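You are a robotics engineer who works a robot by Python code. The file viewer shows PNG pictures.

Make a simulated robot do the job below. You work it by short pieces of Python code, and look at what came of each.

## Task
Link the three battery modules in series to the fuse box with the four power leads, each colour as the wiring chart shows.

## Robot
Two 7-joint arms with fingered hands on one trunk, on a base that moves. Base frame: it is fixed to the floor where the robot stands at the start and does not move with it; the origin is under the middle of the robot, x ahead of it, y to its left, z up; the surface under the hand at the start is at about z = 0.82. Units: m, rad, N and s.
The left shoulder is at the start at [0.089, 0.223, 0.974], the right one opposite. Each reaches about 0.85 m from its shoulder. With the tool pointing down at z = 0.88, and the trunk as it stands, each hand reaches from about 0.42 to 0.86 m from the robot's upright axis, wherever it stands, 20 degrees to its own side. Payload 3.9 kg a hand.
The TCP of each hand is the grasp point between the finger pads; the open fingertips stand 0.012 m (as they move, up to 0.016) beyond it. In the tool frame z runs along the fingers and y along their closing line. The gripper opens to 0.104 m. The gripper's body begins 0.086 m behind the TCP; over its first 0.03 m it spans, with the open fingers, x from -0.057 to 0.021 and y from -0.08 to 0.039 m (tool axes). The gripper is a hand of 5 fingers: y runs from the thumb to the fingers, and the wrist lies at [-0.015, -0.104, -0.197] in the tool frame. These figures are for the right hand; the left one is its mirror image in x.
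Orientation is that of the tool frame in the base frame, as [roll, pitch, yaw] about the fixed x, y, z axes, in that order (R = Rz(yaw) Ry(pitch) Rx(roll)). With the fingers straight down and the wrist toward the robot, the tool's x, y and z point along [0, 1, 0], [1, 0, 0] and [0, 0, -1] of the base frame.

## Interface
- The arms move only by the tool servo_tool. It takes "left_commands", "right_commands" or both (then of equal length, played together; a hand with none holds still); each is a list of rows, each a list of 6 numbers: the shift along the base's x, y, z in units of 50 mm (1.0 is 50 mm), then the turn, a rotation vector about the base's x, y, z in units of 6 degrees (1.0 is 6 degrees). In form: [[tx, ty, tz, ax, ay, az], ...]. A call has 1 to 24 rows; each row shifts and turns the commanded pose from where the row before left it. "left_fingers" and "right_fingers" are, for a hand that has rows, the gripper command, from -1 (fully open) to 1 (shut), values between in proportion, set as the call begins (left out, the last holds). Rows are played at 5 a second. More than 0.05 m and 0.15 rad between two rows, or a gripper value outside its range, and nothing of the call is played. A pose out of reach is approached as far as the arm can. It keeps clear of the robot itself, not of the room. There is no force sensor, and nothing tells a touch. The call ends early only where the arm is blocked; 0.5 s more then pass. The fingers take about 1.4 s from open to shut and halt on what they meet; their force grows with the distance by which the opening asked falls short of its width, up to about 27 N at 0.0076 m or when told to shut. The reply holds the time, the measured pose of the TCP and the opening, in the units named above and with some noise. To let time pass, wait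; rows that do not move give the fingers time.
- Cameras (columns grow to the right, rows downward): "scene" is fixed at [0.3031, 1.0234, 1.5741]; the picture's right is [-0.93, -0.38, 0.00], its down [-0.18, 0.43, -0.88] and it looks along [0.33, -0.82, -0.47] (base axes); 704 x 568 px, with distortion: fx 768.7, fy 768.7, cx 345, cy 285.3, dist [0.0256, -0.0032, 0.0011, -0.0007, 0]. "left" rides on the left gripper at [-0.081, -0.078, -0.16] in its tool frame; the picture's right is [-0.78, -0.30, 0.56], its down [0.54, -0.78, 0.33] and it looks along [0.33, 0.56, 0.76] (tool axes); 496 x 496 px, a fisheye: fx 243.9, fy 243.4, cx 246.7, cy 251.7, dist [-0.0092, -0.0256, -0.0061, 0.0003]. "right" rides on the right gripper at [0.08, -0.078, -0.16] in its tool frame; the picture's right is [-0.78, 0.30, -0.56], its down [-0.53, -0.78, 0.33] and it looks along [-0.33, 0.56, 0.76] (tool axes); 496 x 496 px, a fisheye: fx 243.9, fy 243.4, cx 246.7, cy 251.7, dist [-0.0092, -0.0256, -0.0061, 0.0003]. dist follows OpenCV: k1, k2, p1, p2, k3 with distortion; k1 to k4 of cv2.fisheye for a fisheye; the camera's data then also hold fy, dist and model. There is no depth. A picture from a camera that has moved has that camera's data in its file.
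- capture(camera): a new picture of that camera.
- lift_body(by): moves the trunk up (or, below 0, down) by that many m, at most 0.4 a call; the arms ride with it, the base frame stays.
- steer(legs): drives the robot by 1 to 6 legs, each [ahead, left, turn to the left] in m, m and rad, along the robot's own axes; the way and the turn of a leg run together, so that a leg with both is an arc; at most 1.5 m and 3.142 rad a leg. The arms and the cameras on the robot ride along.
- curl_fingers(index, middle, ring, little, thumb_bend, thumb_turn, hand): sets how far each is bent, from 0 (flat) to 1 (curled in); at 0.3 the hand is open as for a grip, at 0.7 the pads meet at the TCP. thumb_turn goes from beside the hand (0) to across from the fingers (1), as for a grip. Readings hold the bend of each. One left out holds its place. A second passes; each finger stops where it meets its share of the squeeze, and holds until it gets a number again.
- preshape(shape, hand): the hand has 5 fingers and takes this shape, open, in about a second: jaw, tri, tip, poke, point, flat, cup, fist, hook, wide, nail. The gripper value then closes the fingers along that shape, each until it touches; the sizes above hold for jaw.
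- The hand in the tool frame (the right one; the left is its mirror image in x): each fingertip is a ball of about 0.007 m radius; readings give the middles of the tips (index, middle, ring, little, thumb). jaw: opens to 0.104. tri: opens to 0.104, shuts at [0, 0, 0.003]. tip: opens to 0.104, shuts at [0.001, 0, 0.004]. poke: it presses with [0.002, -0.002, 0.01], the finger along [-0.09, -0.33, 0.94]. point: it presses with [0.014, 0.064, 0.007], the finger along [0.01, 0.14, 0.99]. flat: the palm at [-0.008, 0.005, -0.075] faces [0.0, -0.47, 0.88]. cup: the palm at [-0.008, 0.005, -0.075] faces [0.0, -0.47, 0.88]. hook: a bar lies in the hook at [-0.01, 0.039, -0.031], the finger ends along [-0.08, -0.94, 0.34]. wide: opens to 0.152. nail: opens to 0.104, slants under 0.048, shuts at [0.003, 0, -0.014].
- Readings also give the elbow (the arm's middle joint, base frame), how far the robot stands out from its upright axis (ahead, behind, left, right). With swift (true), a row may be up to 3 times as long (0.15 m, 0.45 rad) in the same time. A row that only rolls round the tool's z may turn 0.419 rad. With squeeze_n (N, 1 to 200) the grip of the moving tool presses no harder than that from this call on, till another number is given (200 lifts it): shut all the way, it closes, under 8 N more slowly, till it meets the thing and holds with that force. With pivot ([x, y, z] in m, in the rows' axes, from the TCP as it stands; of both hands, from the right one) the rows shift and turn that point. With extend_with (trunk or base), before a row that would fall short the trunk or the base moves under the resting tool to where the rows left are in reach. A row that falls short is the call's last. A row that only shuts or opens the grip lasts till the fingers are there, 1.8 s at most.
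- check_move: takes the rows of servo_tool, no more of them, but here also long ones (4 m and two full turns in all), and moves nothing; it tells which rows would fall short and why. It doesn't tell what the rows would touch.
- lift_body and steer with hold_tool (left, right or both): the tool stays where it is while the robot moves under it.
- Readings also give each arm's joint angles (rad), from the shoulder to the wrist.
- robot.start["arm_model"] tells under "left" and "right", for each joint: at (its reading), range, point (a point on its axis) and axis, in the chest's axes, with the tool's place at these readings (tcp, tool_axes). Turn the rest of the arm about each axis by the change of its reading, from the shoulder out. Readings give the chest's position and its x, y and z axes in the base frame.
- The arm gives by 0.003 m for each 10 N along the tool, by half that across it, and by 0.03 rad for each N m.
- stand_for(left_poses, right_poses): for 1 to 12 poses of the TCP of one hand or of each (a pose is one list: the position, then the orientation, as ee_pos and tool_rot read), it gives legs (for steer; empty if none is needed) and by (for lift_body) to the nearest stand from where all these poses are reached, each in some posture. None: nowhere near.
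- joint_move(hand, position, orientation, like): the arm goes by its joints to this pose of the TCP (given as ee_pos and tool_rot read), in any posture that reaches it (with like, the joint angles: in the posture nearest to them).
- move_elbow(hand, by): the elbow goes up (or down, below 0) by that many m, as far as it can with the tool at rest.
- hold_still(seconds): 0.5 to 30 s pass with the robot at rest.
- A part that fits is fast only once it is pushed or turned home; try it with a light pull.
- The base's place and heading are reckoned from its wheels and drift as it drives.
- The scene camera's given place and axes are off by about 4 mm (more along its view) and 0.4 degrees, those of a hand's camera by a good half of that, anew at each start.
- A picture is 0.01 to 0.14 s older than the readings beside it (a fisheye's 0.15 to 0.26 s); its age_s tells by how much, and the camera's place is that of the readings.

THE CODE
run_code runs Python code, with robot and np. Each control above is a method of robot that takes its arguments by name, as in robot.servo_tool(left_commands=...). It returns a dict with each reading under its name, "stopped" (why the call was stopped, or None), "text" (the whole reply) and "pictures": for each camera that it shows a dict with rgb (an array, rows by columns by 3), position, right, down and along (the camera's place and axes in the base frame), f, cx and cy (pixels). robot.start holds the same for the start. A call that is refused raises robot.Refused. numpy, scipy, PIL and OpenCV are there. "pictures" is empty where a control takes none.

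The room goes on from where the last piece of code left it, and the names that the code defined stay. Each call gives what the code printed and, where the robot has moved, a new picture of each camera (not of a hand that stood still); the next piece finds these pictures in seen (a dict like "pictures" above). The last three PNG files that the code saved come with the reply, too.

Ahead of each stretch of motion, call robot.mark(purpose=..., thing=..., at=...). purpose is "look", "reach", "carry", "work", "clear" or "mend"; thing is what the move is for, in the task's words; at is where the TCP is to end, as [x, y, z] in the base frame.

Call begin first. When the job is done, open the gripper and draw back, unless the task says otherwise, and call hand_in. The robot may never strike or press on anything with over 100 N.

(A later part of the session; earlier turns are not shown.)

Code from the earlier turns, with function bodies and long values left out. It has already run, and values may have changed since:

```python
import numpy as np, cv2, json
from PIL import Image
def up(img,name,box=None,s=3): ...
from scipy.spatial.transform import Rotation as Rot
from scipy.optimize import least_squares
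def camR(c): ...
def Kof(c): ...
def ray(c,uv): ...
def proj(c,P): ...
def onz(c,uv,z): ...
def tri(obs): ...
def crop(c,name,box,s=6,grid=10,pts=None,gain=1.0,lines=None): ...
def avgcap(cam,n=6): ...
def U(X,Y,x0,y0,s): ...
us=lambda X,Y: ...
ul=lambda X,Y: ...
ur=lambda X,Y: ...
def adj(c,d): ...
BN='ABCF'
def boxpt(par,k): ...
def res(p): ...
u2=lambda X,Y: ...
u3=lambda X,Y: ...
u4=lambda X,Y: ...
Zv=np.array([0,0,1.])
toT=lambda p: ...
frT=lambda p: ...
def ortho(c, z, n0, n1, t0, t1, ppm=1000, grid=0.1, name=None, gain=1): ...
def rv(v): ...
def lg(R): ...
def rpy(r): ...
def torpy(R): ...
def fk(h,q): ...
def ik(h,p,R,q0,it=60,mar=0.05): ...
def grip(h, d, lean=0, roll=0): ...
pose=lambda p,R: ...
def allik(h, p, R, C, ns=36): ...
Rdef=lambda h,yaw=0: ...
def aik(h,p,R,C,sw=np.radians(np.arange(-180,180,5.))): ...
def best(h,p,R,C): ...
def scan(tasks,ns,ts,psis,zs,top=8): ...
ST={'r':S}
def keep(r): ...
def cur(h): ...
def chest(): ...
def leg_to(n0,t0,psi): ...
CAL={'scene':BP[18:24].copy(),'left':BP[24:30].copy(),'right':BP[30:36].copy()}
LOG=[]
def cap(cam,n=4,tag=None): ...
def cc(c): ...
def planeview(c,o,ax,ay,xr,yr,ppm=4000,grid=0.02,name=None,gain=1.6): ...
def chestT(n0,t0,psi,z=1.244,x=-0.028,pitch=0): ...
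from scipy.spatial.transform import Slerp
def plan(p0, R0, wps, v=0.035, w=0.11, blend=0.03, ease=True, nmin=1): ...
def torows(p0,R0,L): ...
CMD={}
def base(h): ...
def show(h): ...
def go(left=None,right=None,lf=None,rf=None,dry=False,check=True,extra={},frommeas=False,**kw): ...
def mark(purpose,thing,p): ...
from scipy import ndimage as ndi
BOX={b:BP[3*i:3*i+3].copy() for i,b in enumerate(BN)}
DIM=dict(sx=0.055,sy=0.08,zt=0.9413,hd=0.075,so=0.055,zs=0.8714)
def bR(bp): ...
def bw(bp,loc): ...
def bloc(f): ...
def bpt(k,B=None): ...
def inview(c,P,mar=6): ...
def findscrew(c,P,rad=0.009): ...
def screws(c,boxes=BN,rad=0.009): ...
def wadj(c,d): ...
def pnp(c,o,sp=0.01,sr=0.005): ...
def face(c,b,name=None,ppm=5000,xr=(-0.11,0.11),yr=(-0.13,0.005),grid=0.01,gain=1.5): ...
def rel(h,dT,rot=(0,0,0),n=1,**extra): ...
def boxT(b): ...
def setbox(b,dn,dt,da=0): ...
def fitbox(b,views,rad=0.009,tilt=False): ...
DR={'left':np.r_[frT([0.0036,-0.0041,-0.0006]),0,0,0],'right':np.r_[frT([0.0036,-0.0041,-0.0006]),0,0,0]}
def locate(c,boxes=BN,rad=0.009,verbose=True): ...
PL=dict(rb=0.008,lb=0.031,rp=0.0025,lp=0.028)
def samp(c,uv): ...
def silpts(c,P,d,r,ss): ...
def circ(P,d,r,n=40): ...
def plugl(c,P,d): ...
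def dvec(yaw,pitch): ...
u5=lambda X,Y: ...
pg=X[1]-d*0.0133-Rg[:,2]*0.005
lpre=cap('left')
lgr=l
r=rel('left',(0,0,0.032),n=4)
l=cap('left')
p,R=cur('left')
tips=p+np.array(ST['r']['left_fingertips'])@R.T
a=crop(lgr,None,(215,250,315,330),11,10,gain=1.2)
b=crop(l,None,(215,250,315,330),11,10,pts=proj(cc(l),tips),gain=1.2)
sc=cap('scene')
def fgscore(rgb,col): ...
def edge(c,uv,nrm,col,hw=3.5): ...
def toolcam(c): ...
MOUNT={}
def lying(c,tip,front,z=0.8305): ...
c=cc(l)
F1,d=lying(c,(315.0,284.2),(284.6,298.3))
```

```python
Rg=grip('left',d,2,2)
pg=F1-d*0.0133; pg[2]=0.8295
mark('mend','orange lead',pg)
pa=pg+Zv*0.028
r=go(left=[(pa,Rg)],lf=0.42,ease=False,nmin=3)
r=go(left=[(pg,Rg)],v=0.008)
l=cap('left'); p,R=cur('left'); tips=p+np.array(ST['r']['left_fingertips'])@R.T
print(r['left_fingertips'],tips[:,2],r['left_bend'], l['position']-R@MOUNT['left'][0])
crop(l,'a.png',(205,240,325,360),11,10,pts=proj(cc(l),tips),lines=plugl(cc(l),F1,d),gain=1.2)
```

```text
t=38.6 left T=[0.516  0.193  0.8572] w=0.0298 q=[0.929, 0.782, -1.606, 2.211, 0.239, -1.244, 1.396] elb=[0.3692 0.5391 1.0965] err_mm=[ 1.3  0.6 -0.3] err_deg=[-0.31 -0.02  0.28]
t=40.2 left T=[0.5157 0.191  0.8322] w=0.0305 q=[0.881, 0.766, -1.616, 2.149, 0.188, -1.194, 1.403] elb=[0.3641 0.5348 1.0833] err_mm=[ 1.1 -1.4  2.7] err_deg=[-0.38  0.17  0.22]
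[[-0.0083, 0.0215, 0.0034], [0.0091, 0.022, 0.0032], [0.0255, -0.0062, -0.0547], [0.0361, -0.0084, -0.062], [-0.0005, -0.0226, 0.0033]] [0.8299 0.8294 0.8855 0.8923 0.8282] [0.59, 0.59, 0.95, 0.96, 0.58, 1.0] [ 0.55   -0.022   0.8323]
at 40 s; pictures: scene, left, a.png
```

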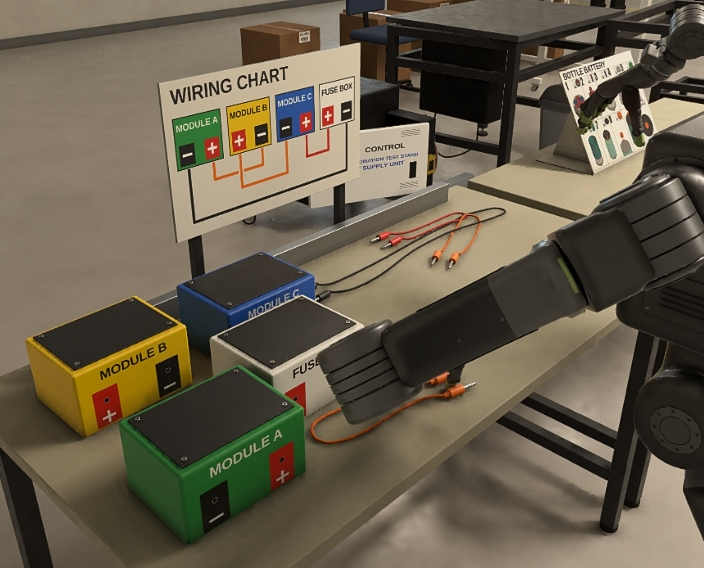

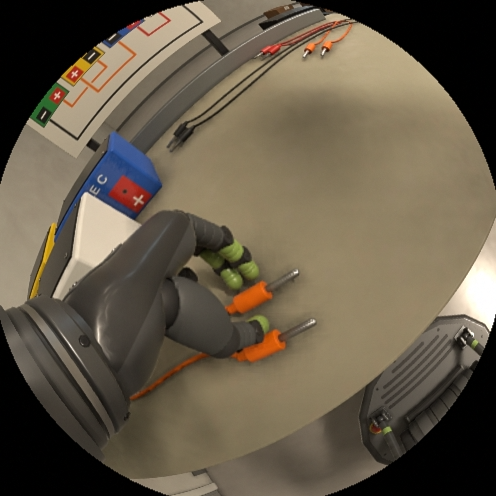

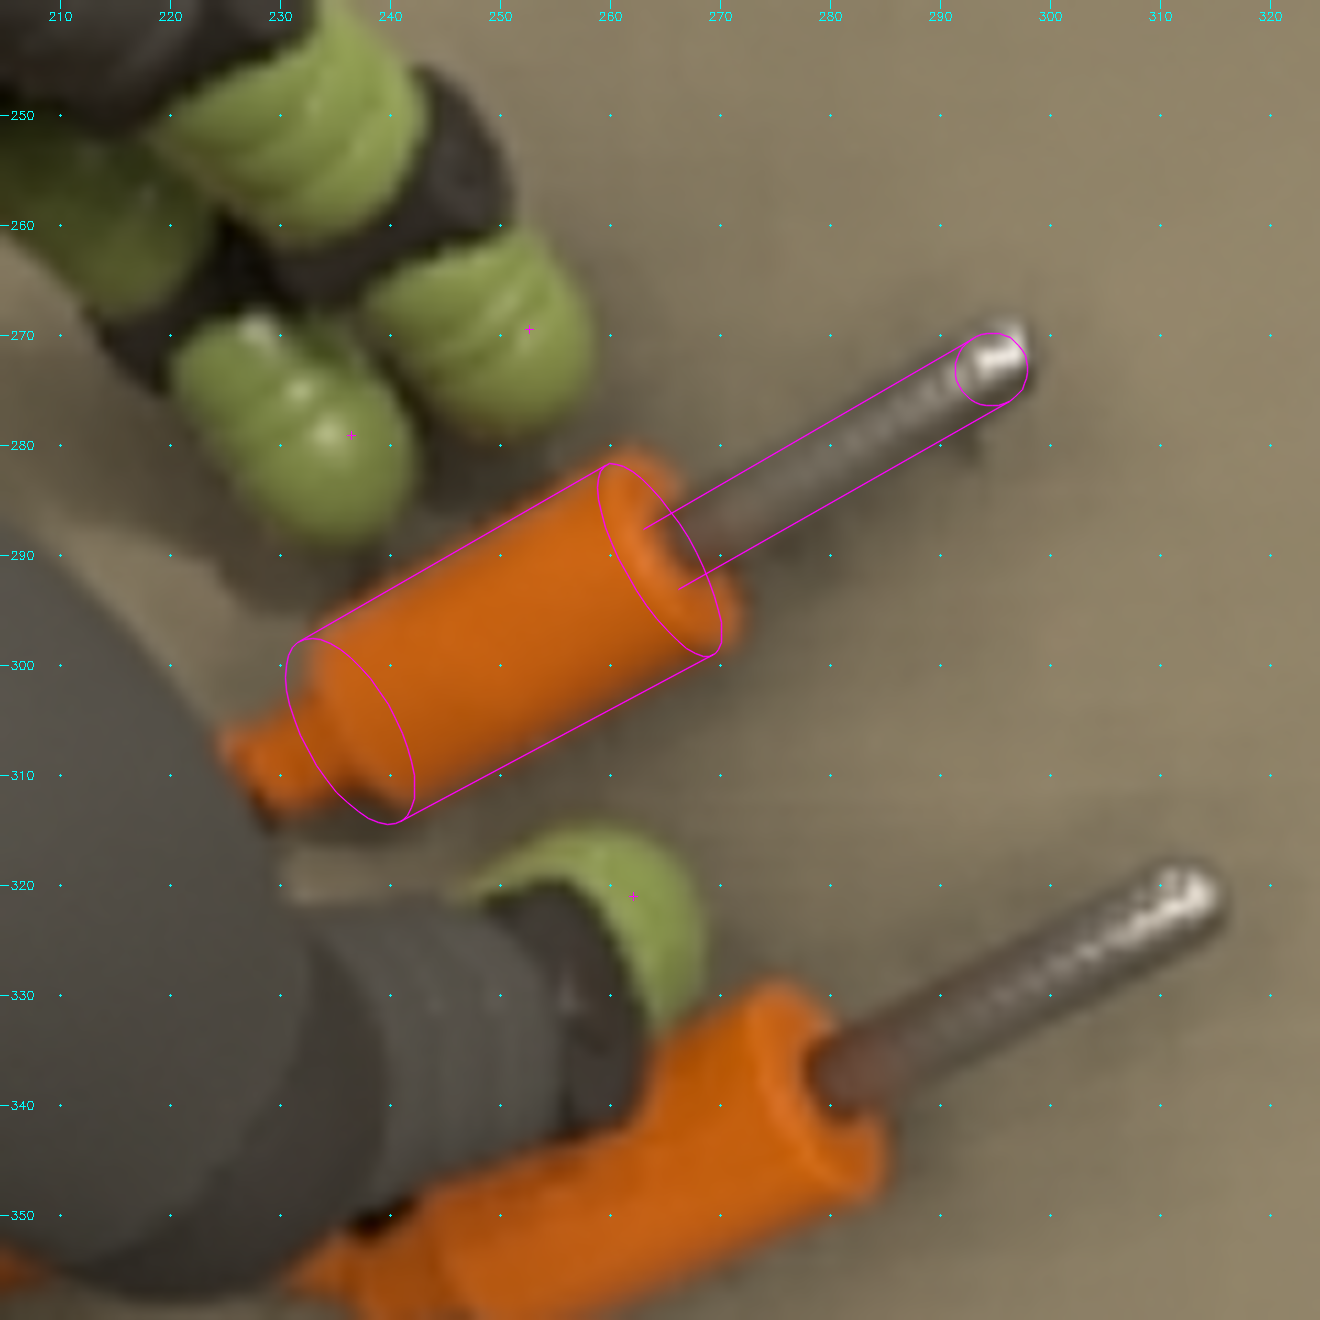

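```python
lpre=l
mark('mend','orange lead',pg)
r=keep(robot.servo_tool(left_commands=[[0,0,0.02,0,0,0]]+[[0]*6]*4,left_fingers=1.0,squeeze_n=10)); CMD['left']=(CMD['left'][0]+Zv*0.001,CMD['left'][1]); show('left')
l=cap('left'); lgr=l; p,R=cur('left'); tips=p+np.array(ST['r']['left_fingertips'])@R.T
print(r['left_fingertips'],tips[:,2],r['left_bend'])
a=crop(lpre,None,(215,250,315,330),11,10,gain=1.2); b=crop(l,None,(215,250,315,330),11,10,pts=proj(cc(l),tips),gain=1.2)
Image.fromarray(np.vstack([a,b])).save('a.png')
```

```text
t=41.7 left T=[0.5159 0.1919 0.8329] w=0.0098 q=[0.88, 0.766, -1.616, 2.15, 0.188, -1.196, 1.403] elb=[0.3643 0.5325 1.0822] err_mm=[ 1.2 -0.5  2.4] err_deg=[-0.38  0.17  0.22]
[[-0.0092, 0.0086, 0.0041], [0.0089, 0.0101, 0.0034], [0.0244, -0.007, -0.0588], [0.036, -0.0079, -0.0643], [-0.0001, -0.0163, 0.0032]] [0.8295 0.8295 0.8904 0.8953 0.8292] [0.68, 0.68, 0.97, 0.98, 0.64, 1.0]
at 42 s; pictures: scene, left, a.png
```

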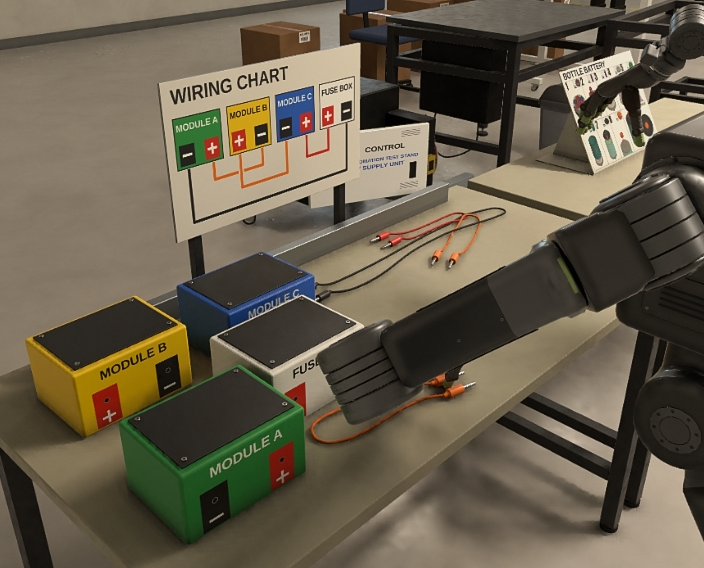

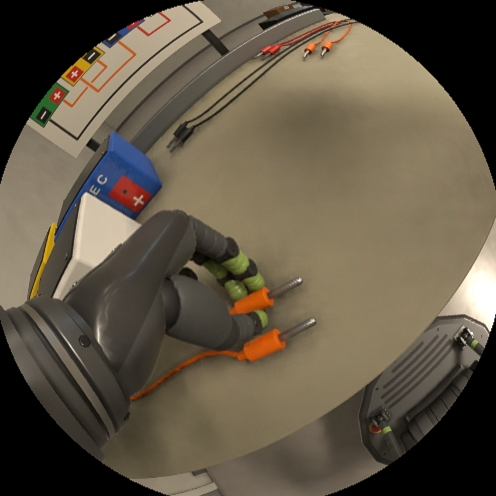

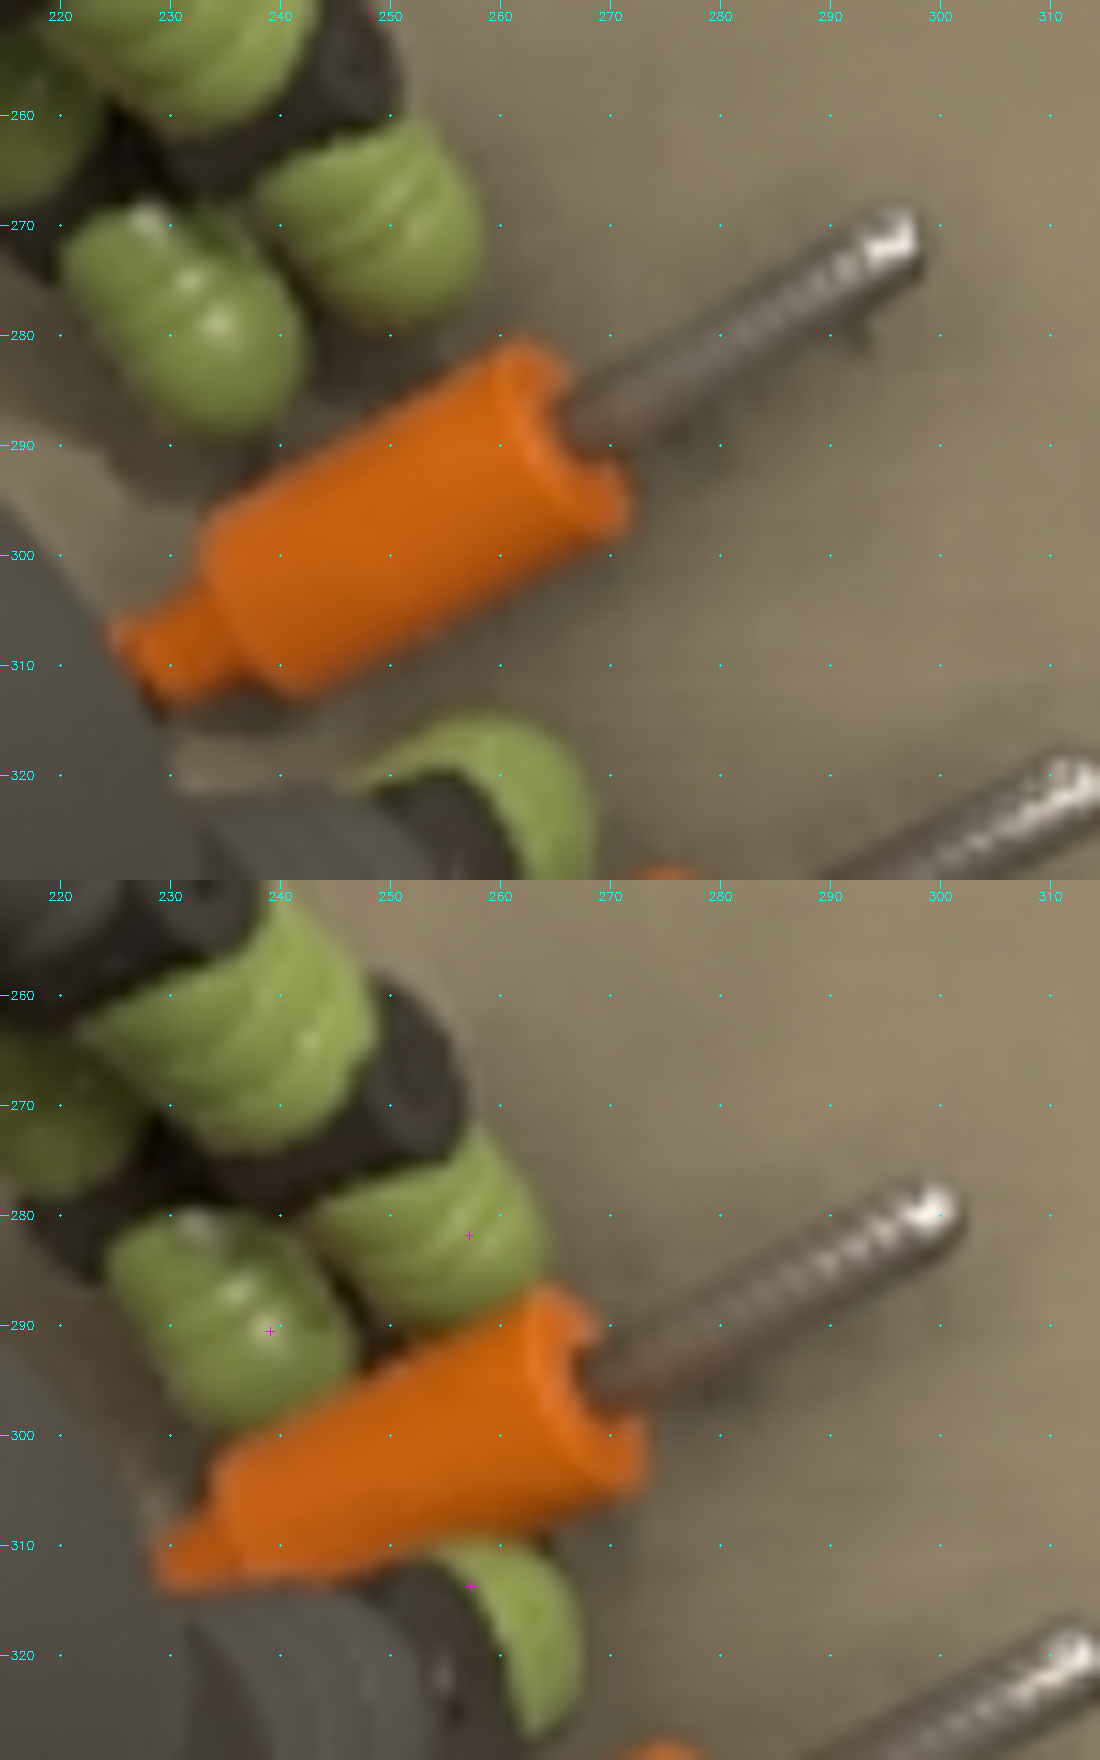

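```python
mark('carry','orange lead',cur('left')[0]+Zv*0.03)
r=rel('left',(0,0,0.034),n=5)
l=cap('left'); p,R=cur('left'); tips=p+np.array(ST['r']['left_fingertips'])@R.T
print(r['left_fingertips'],r['left_bend'])
a=crop(lgr,None,(215,250,315,330),11,10,gain=1.2); b=crop(l,None,(215,250,315,330),11,10,pts=proj(cc(l),tips),gain=1.2)
Image.fromarray(np.vstack([a,b])).save('a.png')
sc=cap('scene'); crop(sc,'b.png',(380,330,490,420),10,10,gain=1.2)
```

```text
t=43.2 left T=[0.5155 0.1933 0.8646] w=0.0088 q=[0.944, 0.785, -1.597, 2.227, 0.265, -1.258, 1.389] elb=[0.3691 0.5389 1.0996] err_mm=[0.9 0.9 0.1] err_deg=[-0.25 -0.04  0.28]
[[-0.0092, 0.0086, 0.0041], [0.0089, 0.0101, 0.0034], [0.0246, -0.0051, -0.0654], [0.0364, -0.0054, -0.0709], [-0.0001, -0.0163, 0.0032]] [0.68, 0.68, 1.0, 1.0, 0.64, 1.0]
at 43 s; pictures: scene, left, a.png, b.png
```

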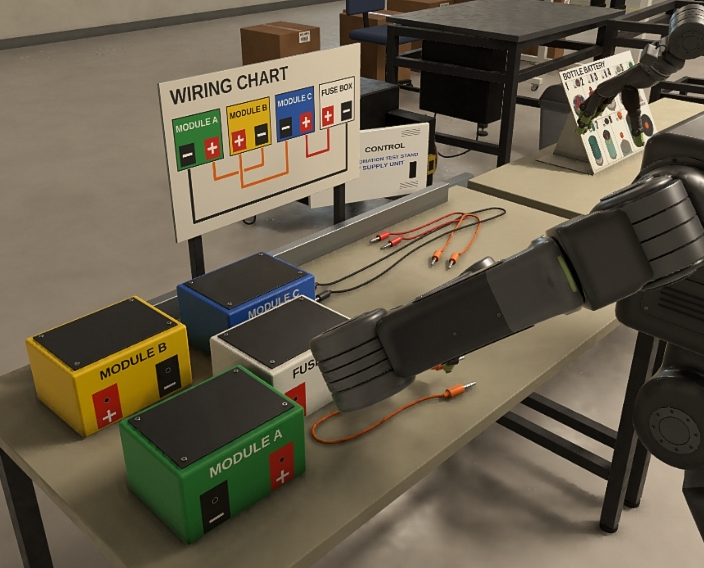

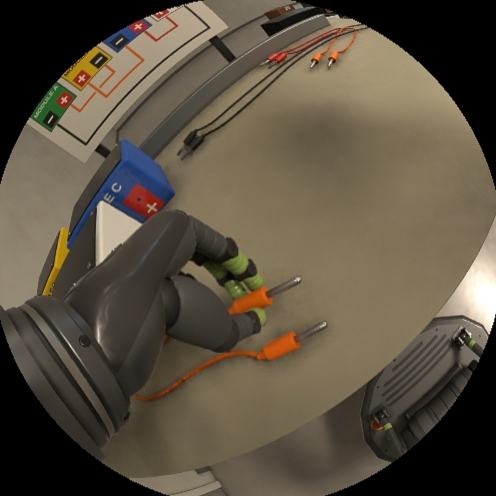

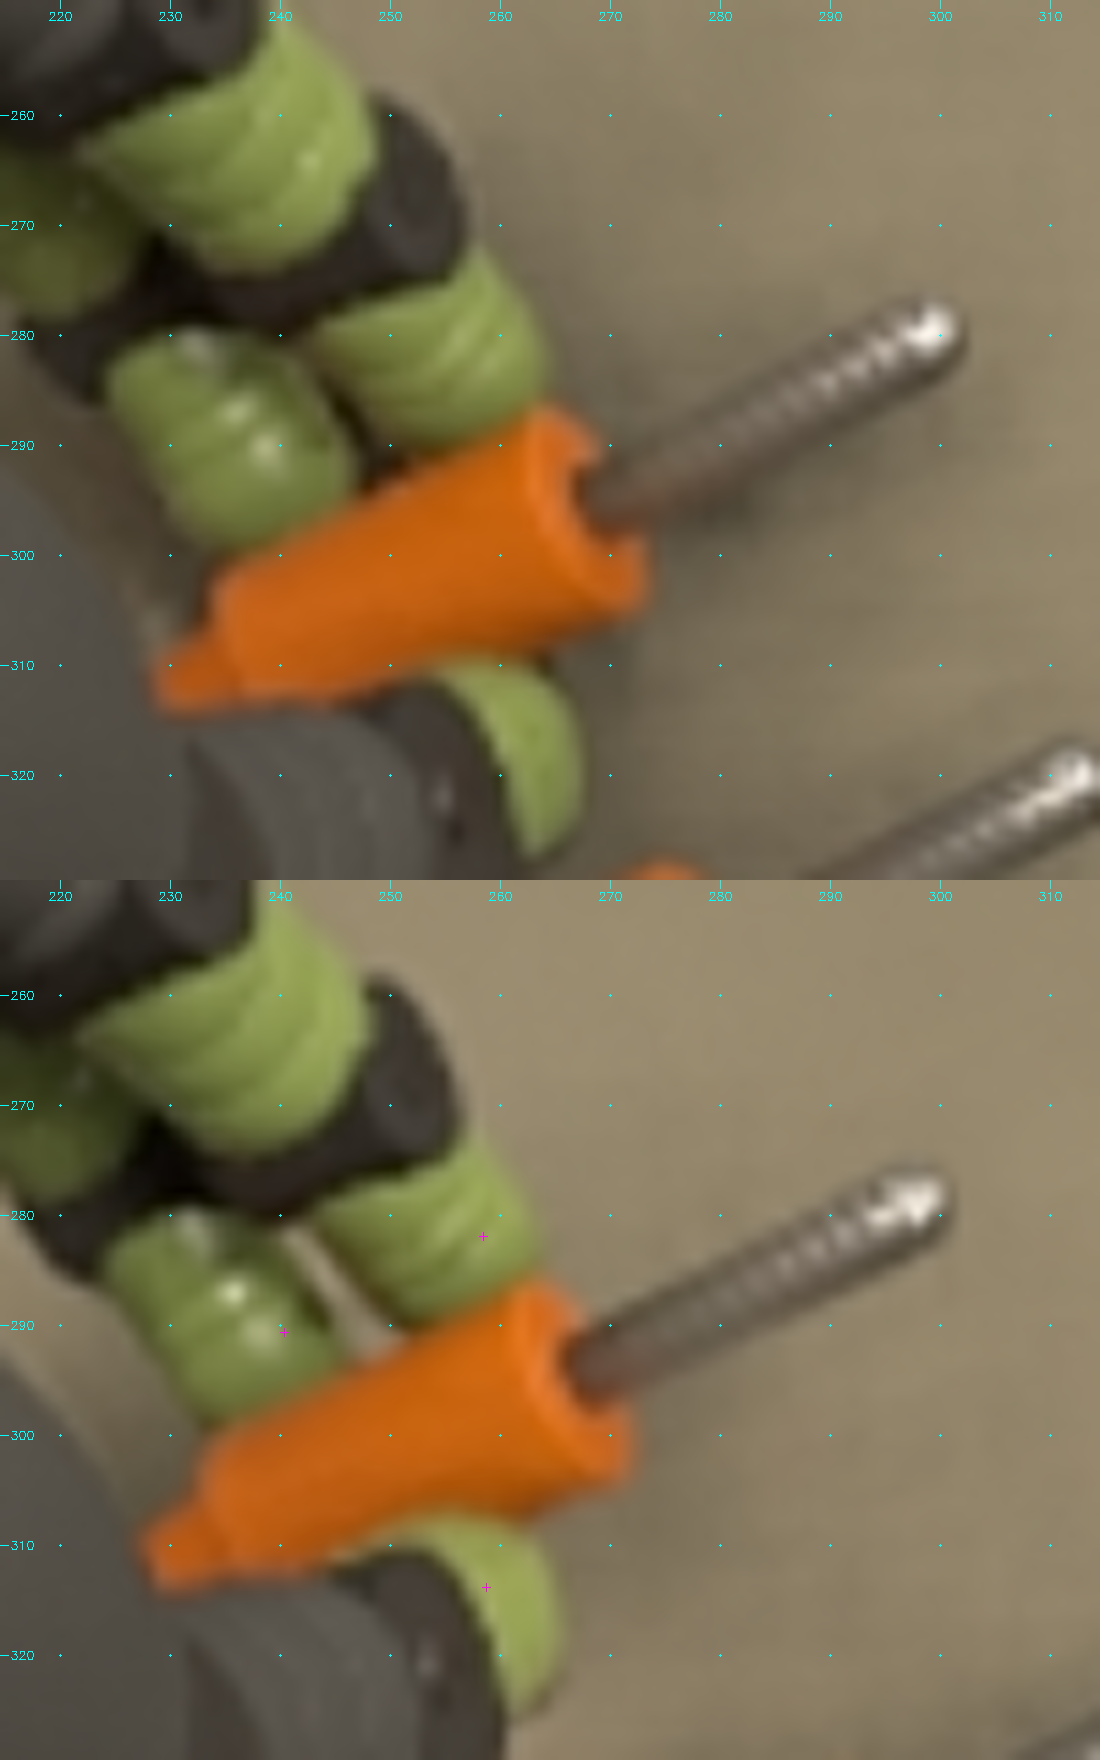

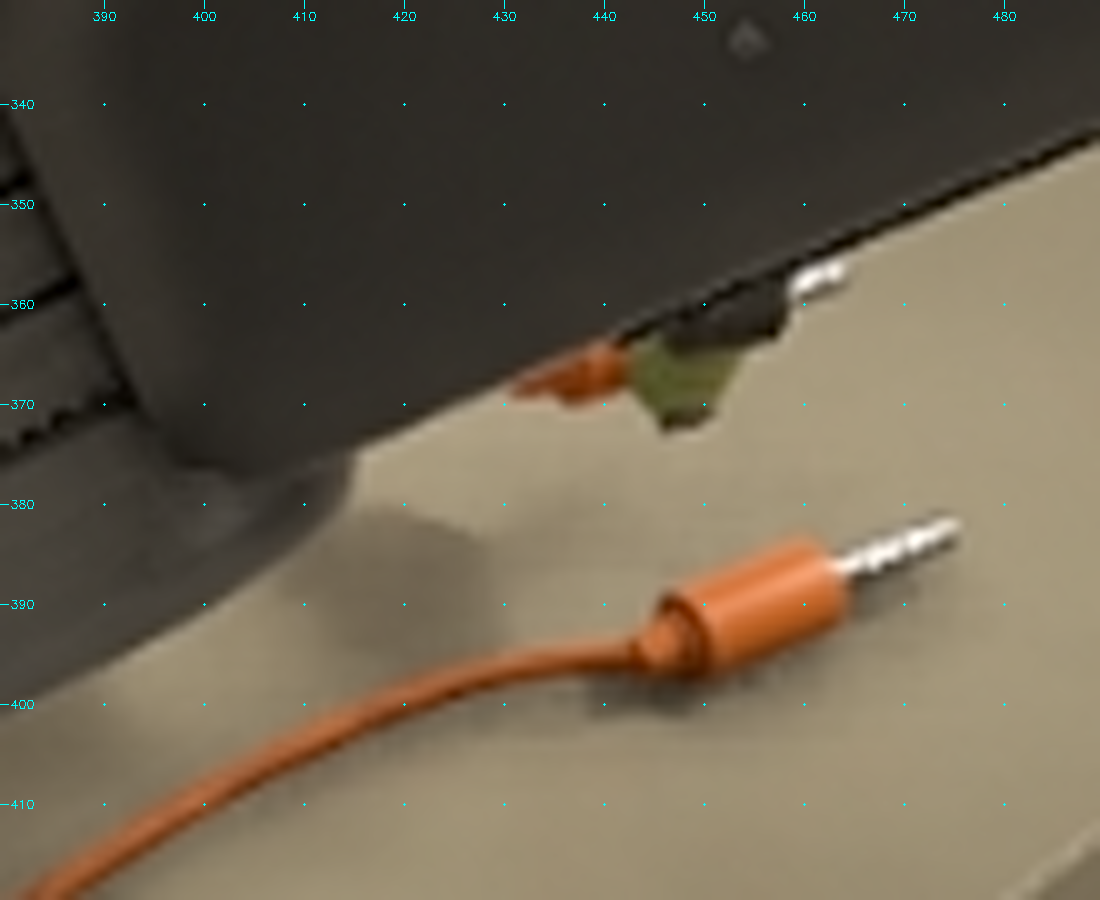

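```python
def pinfit(c,tipc,root,z_of=None):
    pass
def onplane(c,uv,P0,nrm):
    dd=ray(c,uv); return c['position']+dd*((P0-c['position'])@nrm)/(dd@nrm)
# on the table (lgr): tool-frame plane of the plug's axis
Rg0=rpy(lgr['st']['left_tool_rot']); pz=(lgr['position']-Rg0@MOUNT['left'][0])[2]; print(pz,lgr['st']['left_ee_pos'])
nz=Rg0.T@Zv; P0=nz*(0.8303-0.8326)
tc=toolcam(lgr); Tg=onplane(tc,(299.2,279.9),P0,nz); Fg=onplane(tc,(268.4,295.0),P0,nz); print('table',Tg,Fg,np.linalg.norm(Tg-Fg))
tc2=toolcam(l); T2=onplane(tc2,(298.2,278.7),P0,nz); F2=onplane(tc2,(267.4,294.0),P0,nz); print('lifted',T2,F2)
dg=(Tg-Fg)/np.linalg.norm(Tg-Fg); d2=(T2-F2)/np.linalg.norm(T2-F2)
a=crop(lgr,None,(225,265,310,320),14,0,lines=plugl(tc,Tg-dg*0.0275,dg),gain=1.2); b=crop(l,None,(225,265,310,320),14,0,lines=plugl(tc2,T2-d2*0.0275,d2),gain=1.2)
Image.fromarray(np.vstack([a,b])).save('a.png')
c=cc(l); o2tip=onz(cc(sc),(474.6,381.6),0.830); o2r=onz(c,(327.2,323.4),0.8303); off=o2tip-o2r; print('offset',toT(off))
c=wadj(c,np.r_[off,0,0,0]); X,e=tri([(c,(301.3,277.2)),(cc(sc),(464.3,356.2))]); p,R=cur('left'); pc=l['position']-R@MOUNT['left'][0]
print('tip end in tool',R.T@(X-off-pc),e,'model',T2+d2*0.0025)
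crop(sc,'b.png',(450,345,490,395),20,5); crop(l,'c.png',(280,265,340,340),14,5)
```

```text
0.8324839964067476 [0.55, -0.0211, 0.8329]
table [-0.0407 -0.0093  0.0037] [-0.0138 -0.0075  0.0026] 0.026964661599675938
lifted [-0.0404 -0.008   0.0037] [-0.0134 -0.0064  0.0027]
offset [ 0.0029 -0.0036 -0.0003]
tip end in tool [-0.0428 -0.0078  0.0054] [array([0.3, 0.2]), array([-0.1, -0.1])] model [-0.0429 -0.0082  0.0038]
at 43 s; pictures: a.png, b.png, c.png
```

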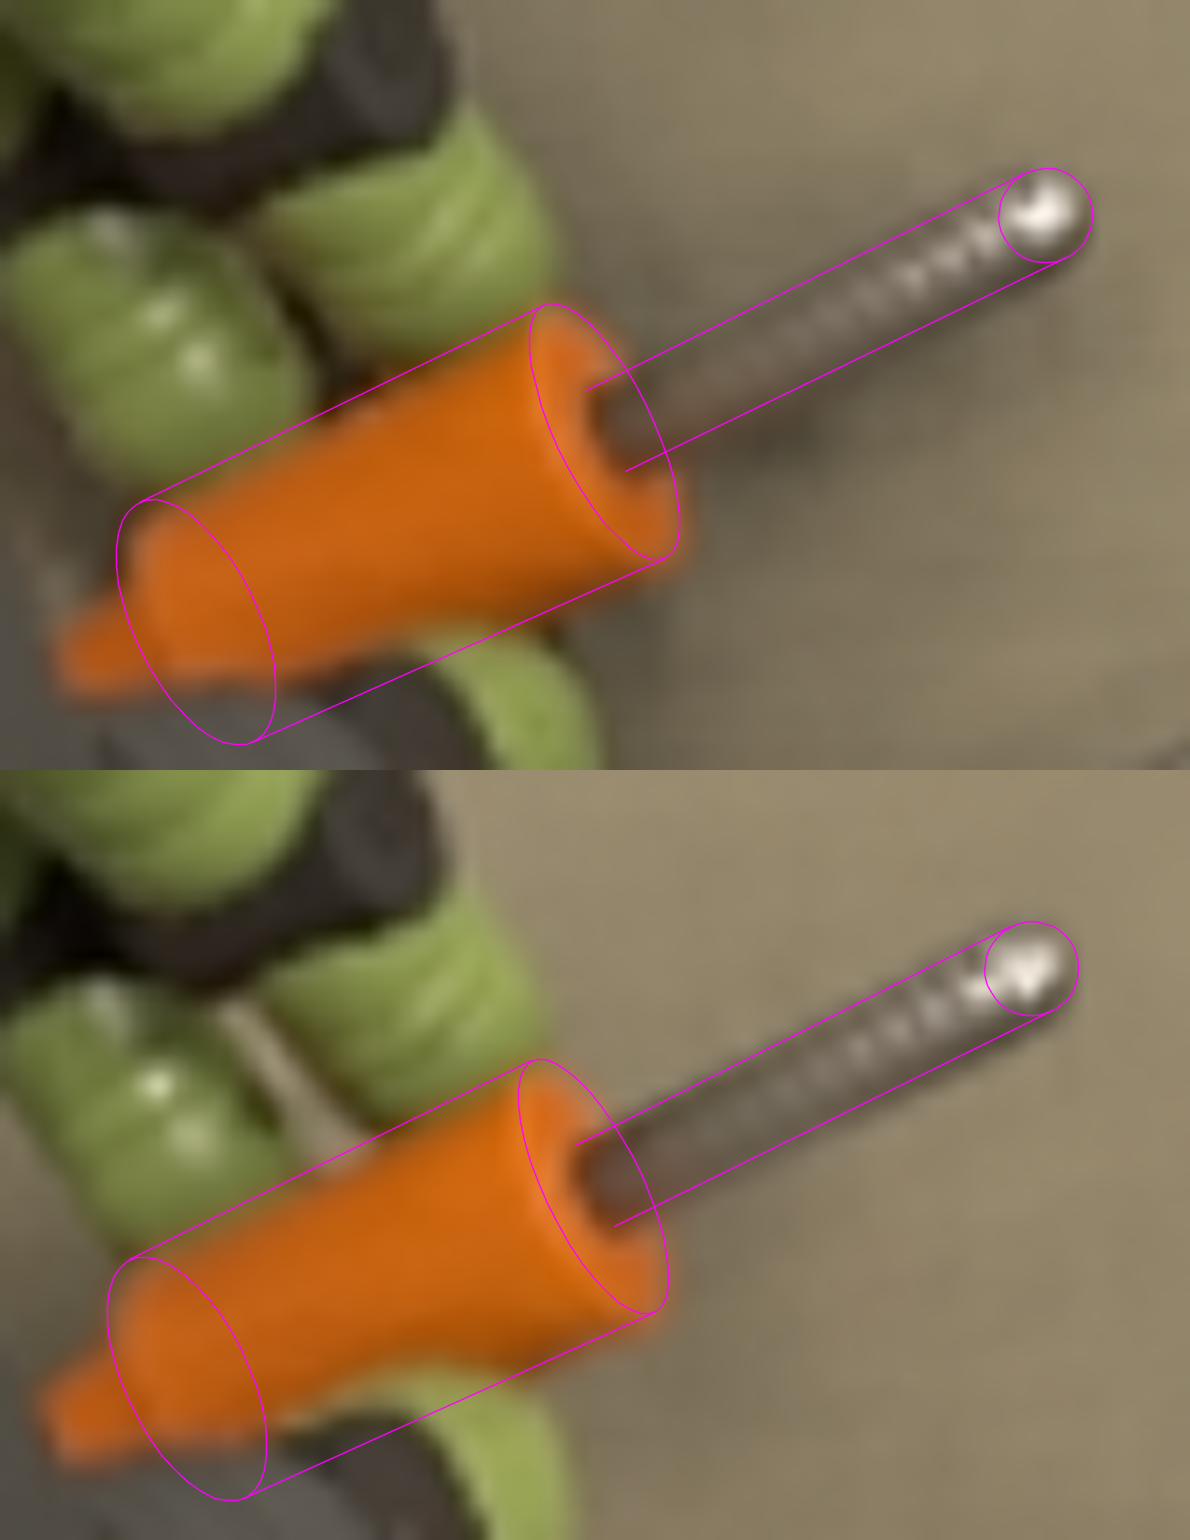

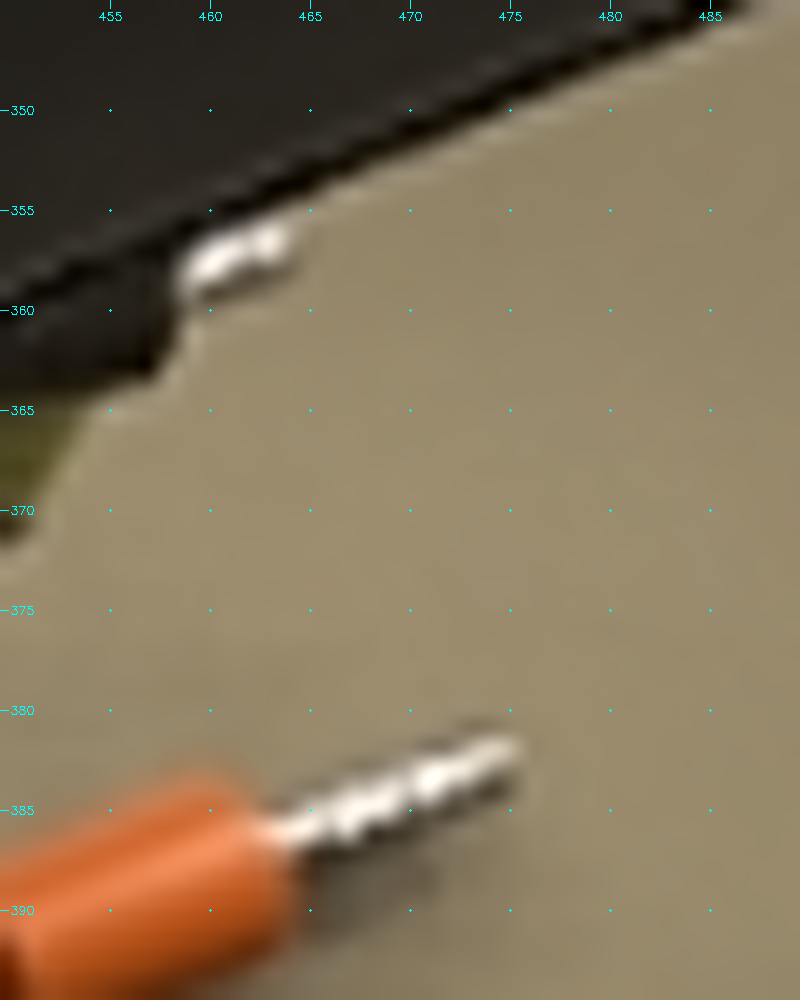

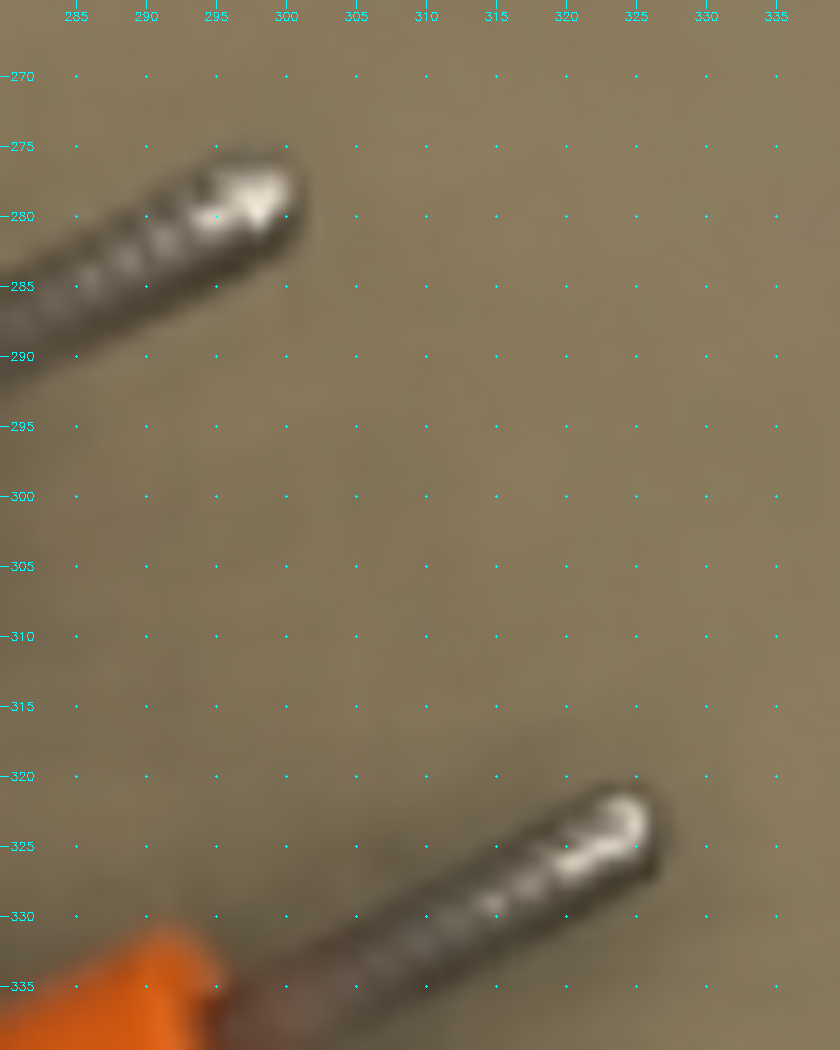

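```python
PL.update(rp=0.003,rb=0.0078)
HELD={'left':dict(F=np.array([-0.0134,-0.0068,0.003]),d=np.array([-0.0296,-0.0016,0.0012])/np.linalg.norm([-0.0296,-0.0016,0.0012]))}
def sock(k): b=k[0]; return bpt(k),bR(BOX[b])[:,0]
def align(a,b):
    v=np.cross(a,b); s=np.linalg.norm(v); return rv(v/s*np.arctan2(s,a@b)) if s>1e-9 else np.eye(3)
def plugpose(h,tip,dirn,roll=0,pitch=0):
    # world TCP pose that puts the pin's end at tip, pointing along dirn
    H=HELD[h]; R=grip(h,dirn,0,roll); dd=dirn*np.cos(np.radians(pitch))-Zv*np.sin(np.radians(pitch)); R=align(R@H['d'],dd)@R
    return tip-R@(H['F']+H['d']*PL['lp']),R
s,ax=sock('A_R'); print(toT(s),toT(ax))
pw,Rw=plugpose('left',s-ax*0.028+Zv*0.008,ax); DRIFT=frT([0.003,-0.0036,-0.0003]); pp=pw-DRIFT; print(toT(pp))
p,R=base('left'); Rm=Slerp([0,1],Rot.from_matrix([R,Rw]))
wp=[(frT([0.50,0.27,0.905]),Rm(0.08).as_matrix()),(frT([0.455,0.44,0.905]),Rm(0.55).as_matrix()),(pp,Rw)]
mark('carry','orange lead',pp)
r=go(left=wp,v=0.03,w=0.11,blend=0.05)
l=cap('left'); sc=cap('scene')
crop(sc,'b.png',(120,300,520,568),4,0,gain=1.2)
```

```text
[0.5177 0.5416 0.8714] [ 0.9993 -0.0362  0.    ]
[0.4431 0.5539 0.8821]
t=47.8 left T=[0.443  0.5552 0.8814] w=0.009 q=[0.744, 1.421, -1.307, 2.183, 0.695, -1.676, 2.505] elb=[0.2219 0.6466 1.1989] err_mm=[-0.2  1.3 -0.7] err_deg=[ 0.03 -0.32  0.06]
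at 48 s; pictures: scene, left, b.png
```

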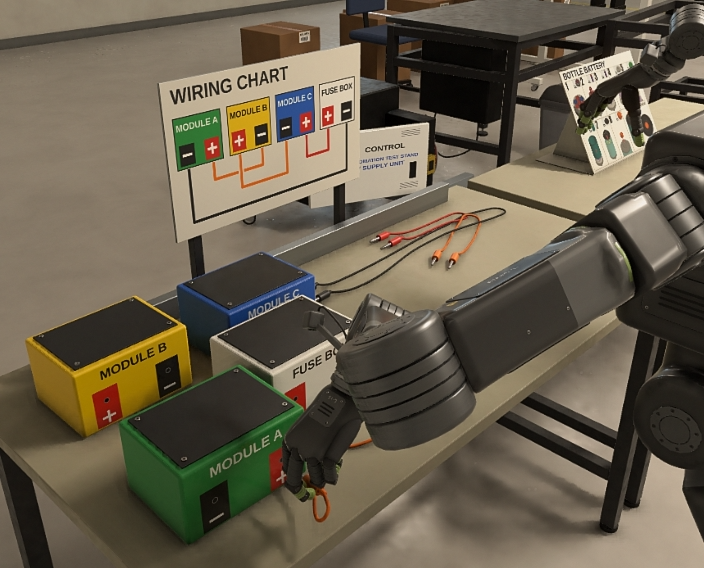

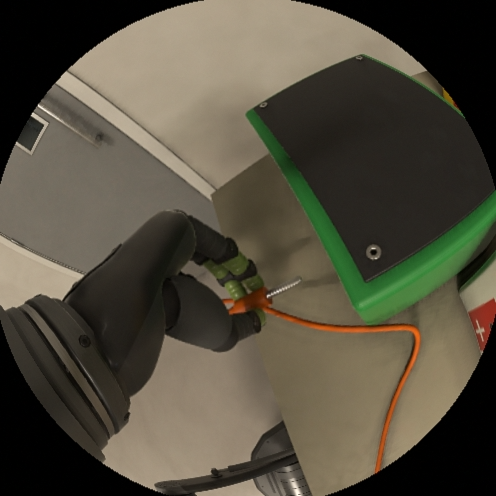

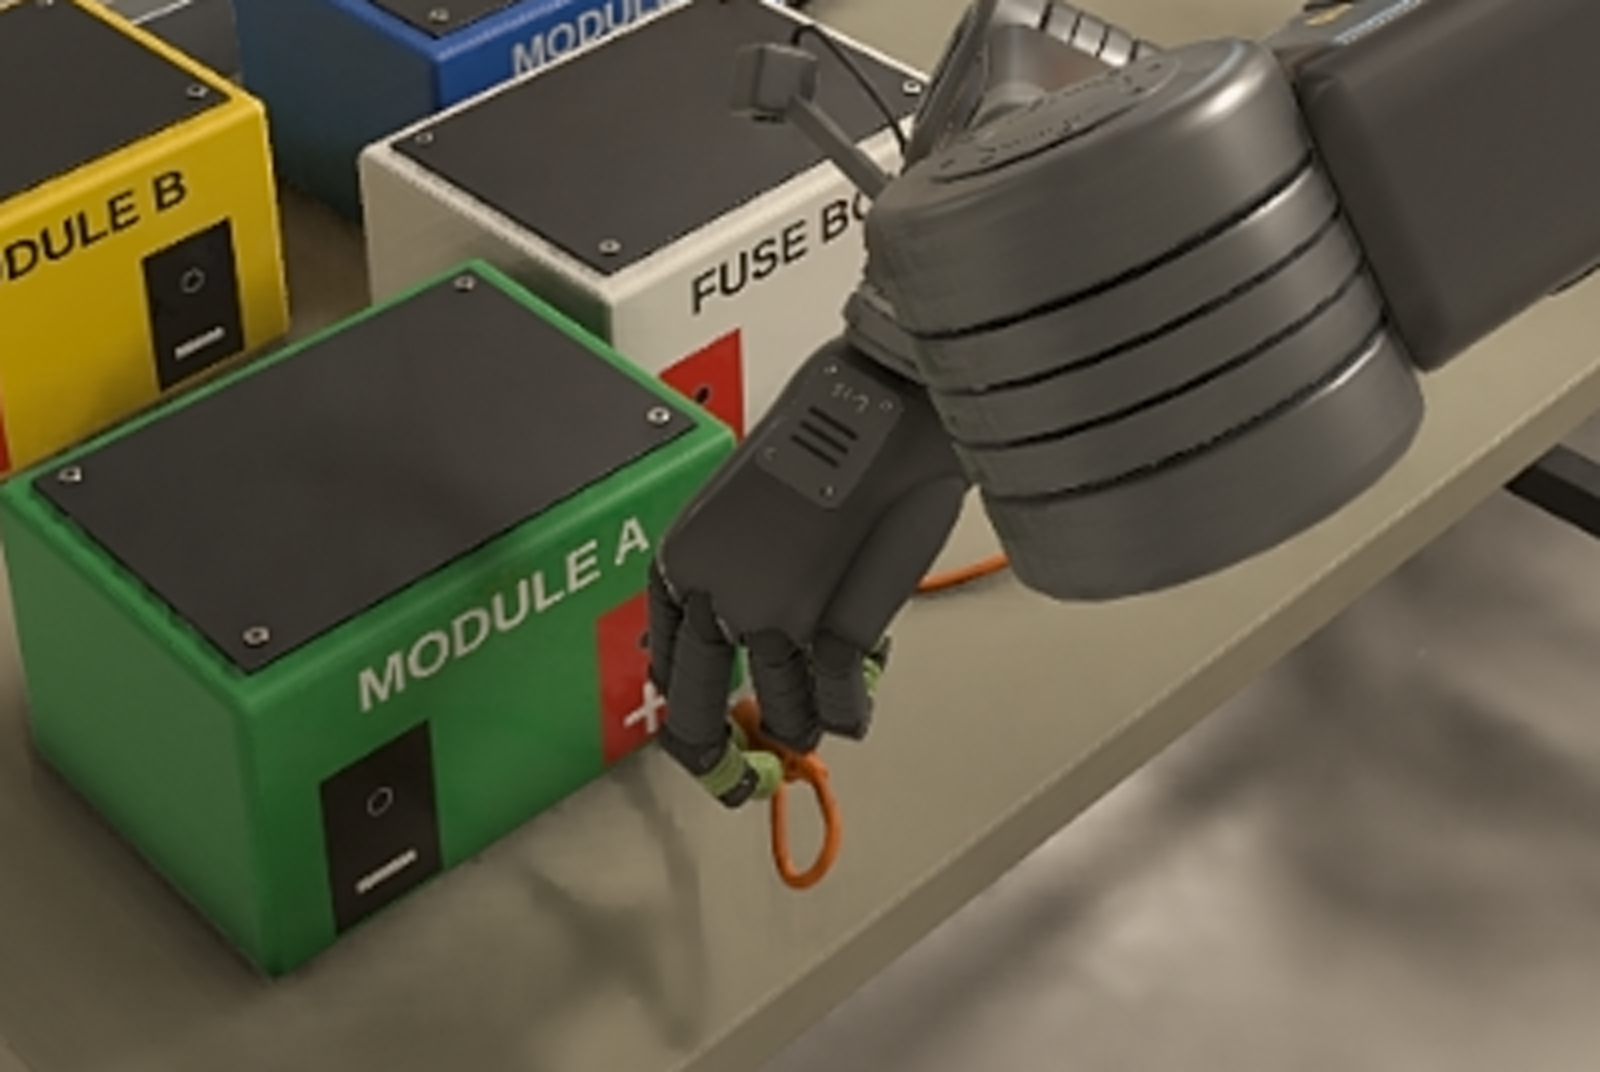

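```python
DIM.update(lx=0.065,ly=0.090,zl=0.9405,zb=0.9395)
def lidlines(b,cpos,B=None,D=None):
    D=D or DIM; bp=(B or BOX)[b]; R=bR(bp); cl=R.T@(cpos-np.r_[bp[:2],0]); out={}
    for nm,ax,sg in (('f',0,-1),('b',0,1),('l',1,1),('r',1,-1)):
        h=(D['lx'],D['ly']); z=D['zb'] if sg*cl[ax]>h[ax] else D['zl']
        a=np.zeros(3);e=np.zeros(3); a[ax]=e[ax]=sg*h[ax]; a[1-ax]=-h[1-ax]; e[1-ax]=h[1-ax]; a[2]=e[2]=z
        o=np.zeros(3); o[ax]=sg; out[nm]=(bw(bp,a),bw(bp,e),R@o)
    return out
def labellines(b,cpos,B=None,D=None):
    D=D or DIM; bp=(B or BOX)[b]; R=bR(bp); out={}; x=-D['hd']; z=D['zs']; w=D.get('lw',0.021)
    for s,y in (('L',D['so']),('R',-D['so'])):
        out[s+'t']=(bw(bp,[x,y-w,z+w]),bw(bp,[x,y+w,z+w]),Zv)
        out[s+'l']=(bw(bp,[x,y+w,z-0.04]),bw(bp,[x,y+w,z+w]),R[:,1]); out[s+'r']=(bw(bp,[x,y-w,z-0.04]),bw(bp,[x,y-w,z+w]),-R[:,1])
    return out
def alllines(b,cpos,B=None,D=None): return {**lidlines(b,cpos,B,D),**labellines(b,cpos,B,D)}
def colname(rgb):
    r,g,b=rgb; s=r+g+b+1e-6
    if g>1.3*r and g>1.3*b: return 'A'
    if r>2.0*b and g>1.6*b and g>0.66*r: return 'B'
    if b>1.25*r and b>1.05*g: return 'C'
    if s>330 and b>0.7*r and r>=b: return 'F'
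    return '?'
def blocked(cpos,P,skip=None):
    for b in BN:
        bp=BOX[b];R=bR(bp); o=R.T@(cpos-np.r_[bp[:2],0]); e=R.T@(P-np.r_[bp[:2],0]); dd=e-o; m=-0.002 if b==skip else 0.002
        lo=np.array([-0.075-m,-0.1-m,0.82]);hi=np.array([0.075+m,0.1+m,0.9395+m])
        with np.errstate(all='ignore'): t1=(lo-o)/dd;t2=(hi-o)/dd
        a=np.minimum(t1,t2).max();z=np.maximum(t1,t2).min()
        if a<z and a<1 and z>0: return True
    return False
def edges(c,boxes=BN,hw=2.6,labels=True):
    out=[]
    for b in boxes:
        for nm,(a,e,o) in alllines(b,c['position']).items():
            if len(nm)==2:
                v=c['position']-a
                if not labels or -(v@bR(BOX[b])[:,0])/np.linalg.norm(v)<0.22: continue
            for f in np.linspace(0.1,0.9,12 if len(nm)==1 else 4):
                P=a+(e-a)*f
                if not inview(c,P,8) or blocked(c['position'],P,b): continue
                uv=proj(c,P); t=proj(c,P+(e-a)*0.01)-uv; t/=np.linalg.norm(t); n=np.array([t[1],-t[0]]); wv=(proj(c,P+o*0.008)-uv)@n
                if wv<0: n=-n
                if abs(wv)<2.0: continue
                s=np.linspace(-hw,hw,27); pr=np.mean([samp(c,uv+t*k+s[:,None]*n) for k in (-1.5,0,1.5)],0)
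                ci,co=pr[:3].mean(0),pr[-3:].mean(0)
                if colname(co)!=b or np.linalg.norm(co-ci)<25: continue
                if len(nm)==1 and (ci.max()>150 or colname(ci)==b): continue
                g=(pr-ci)@(co-ci)/((co-ci)@(co-ci)); gr=np.gradient(g); i=gr.argmax()
                if i<4 or i>22: continue
                w=np.maximum(gr-0.35*gr[i],0)*(abs(s-s[i])<1.5); out.append((b,nm,uv+n*(w@s)/w.sum()))
    return out
def eres(c,E,B=None,D=None):
    if not E: return np.zeros(0)
    L={b:alllines(b,c['position'],B,D) for b in set(e[0] for e in E)}
    rays=ray(c,[e[2] for e in E]).reshape(-1,3); A=np.array([L[b][nm][0] for b,nm,_ in E]);Ee=np.array([L[b][nm][1] for b,nm,_ in E])
    N=np.cross(A-c['position'],Ee-c['position']); N/=np.linalg.norm(N,axis=1)[:,None]
    return (N*rays).sum(1)*c['f']
def sres(c,o,B=None): return (proj(c,np.array([bpt(k,B) for k in o]))-np.array(list(o.values()))).ravel() if o else np.zeros(0)
def locate(c,boxes=BN,rad=0.009,verbose=True,d0=None,sr=0.006,free=''):
    c0=cc(c); dd=(DR[c['cam']] if c['cam']!='scene' else np.zeros(6)) if d0 is None else d0; x=dd.copy()
    o=screws(wadj(c0,x),boxes,rad); E=[]
    for it in range(3):
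        f=lambda d:np.r_[sres(wadj(c0,d),o)/0.3,eres(wadj(c0,d),E)/0.5,(d-dd)[:3]/0.008,(d-dd)[3:]/sr]
        s=least_squares(f,x,loss='cauchy' if it else 'soft_l1',x_scale=1e-3); x=s.x
        if it<2:
            E=edges(wadj(c0,x),boxes); o=screws(wadj(c0,x),boxes,0.004)
    c1=wadj(c0,x); c1['d']=x; c1['o']=o; c1['E']=E; c1['cov']=np.linalg.inv(s.jac.T@s.jac)
    if verbose: print(c['cam'],len(o),'screws',len(E),'edge pts; shift',np.round(toT(x[:3])*1000,1),'turn',np.round(np.degrees(toT(x[3:])),2),'res',np.round(np.abs(sres(c1,o)).max() if o else 0,2),np.round(np.median(np.abs(eres(c1,E))) if E else 0,2))
    return c1
LA=locate(l,'AF')
def ovl(c1,name,box=(0,0,496,496),s=3,extra=[]):
    pts=[e[2] for e in c1['E']]+list(c1['o'].values())
    crop(c1,name,box,s,0,pts=pts if pts else None,lines=extra,gain=1.3)
ovl(LA,'a.png',(200,30,496,380),4)
for i,c in enumerate(LOG): print(i,c['cam'],c['st']['t'],end=' | ')
```

```text
left 3 screws 21 edge pts; shift [2.4 1.6 1.9] turn [-0.31 -0.2  -0.85] res 0.88 0.12
0 scene 6.2 | 1 left 6.2 | 2 right 6.2 | 3 left 7.9 | 4 right 7.9 | 5 left 12.5 | 6 scene 12.5 | 7 left 15.1 | 8 scene 15.1 | 9 scene 16.1 | 10 scene 17.2 | 11 scene 21.4 | 12 left 21.4 | 13 scene 24.1 | 14 left 24.1 | 15 left 31.4 | 16 scene 31.4 | 17 left 33.1 | 18 left 33.8 | 19 left 36.1 | 20 left 37.5 | 21 scene 37.5 | 22 left 40.2 | 23 left 41.7 | 24 left 43.2 | 25 scene 43.2 | 26 left 47.8 | 27 scene 47.8 |
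at 48 s; pictures: a.png
```

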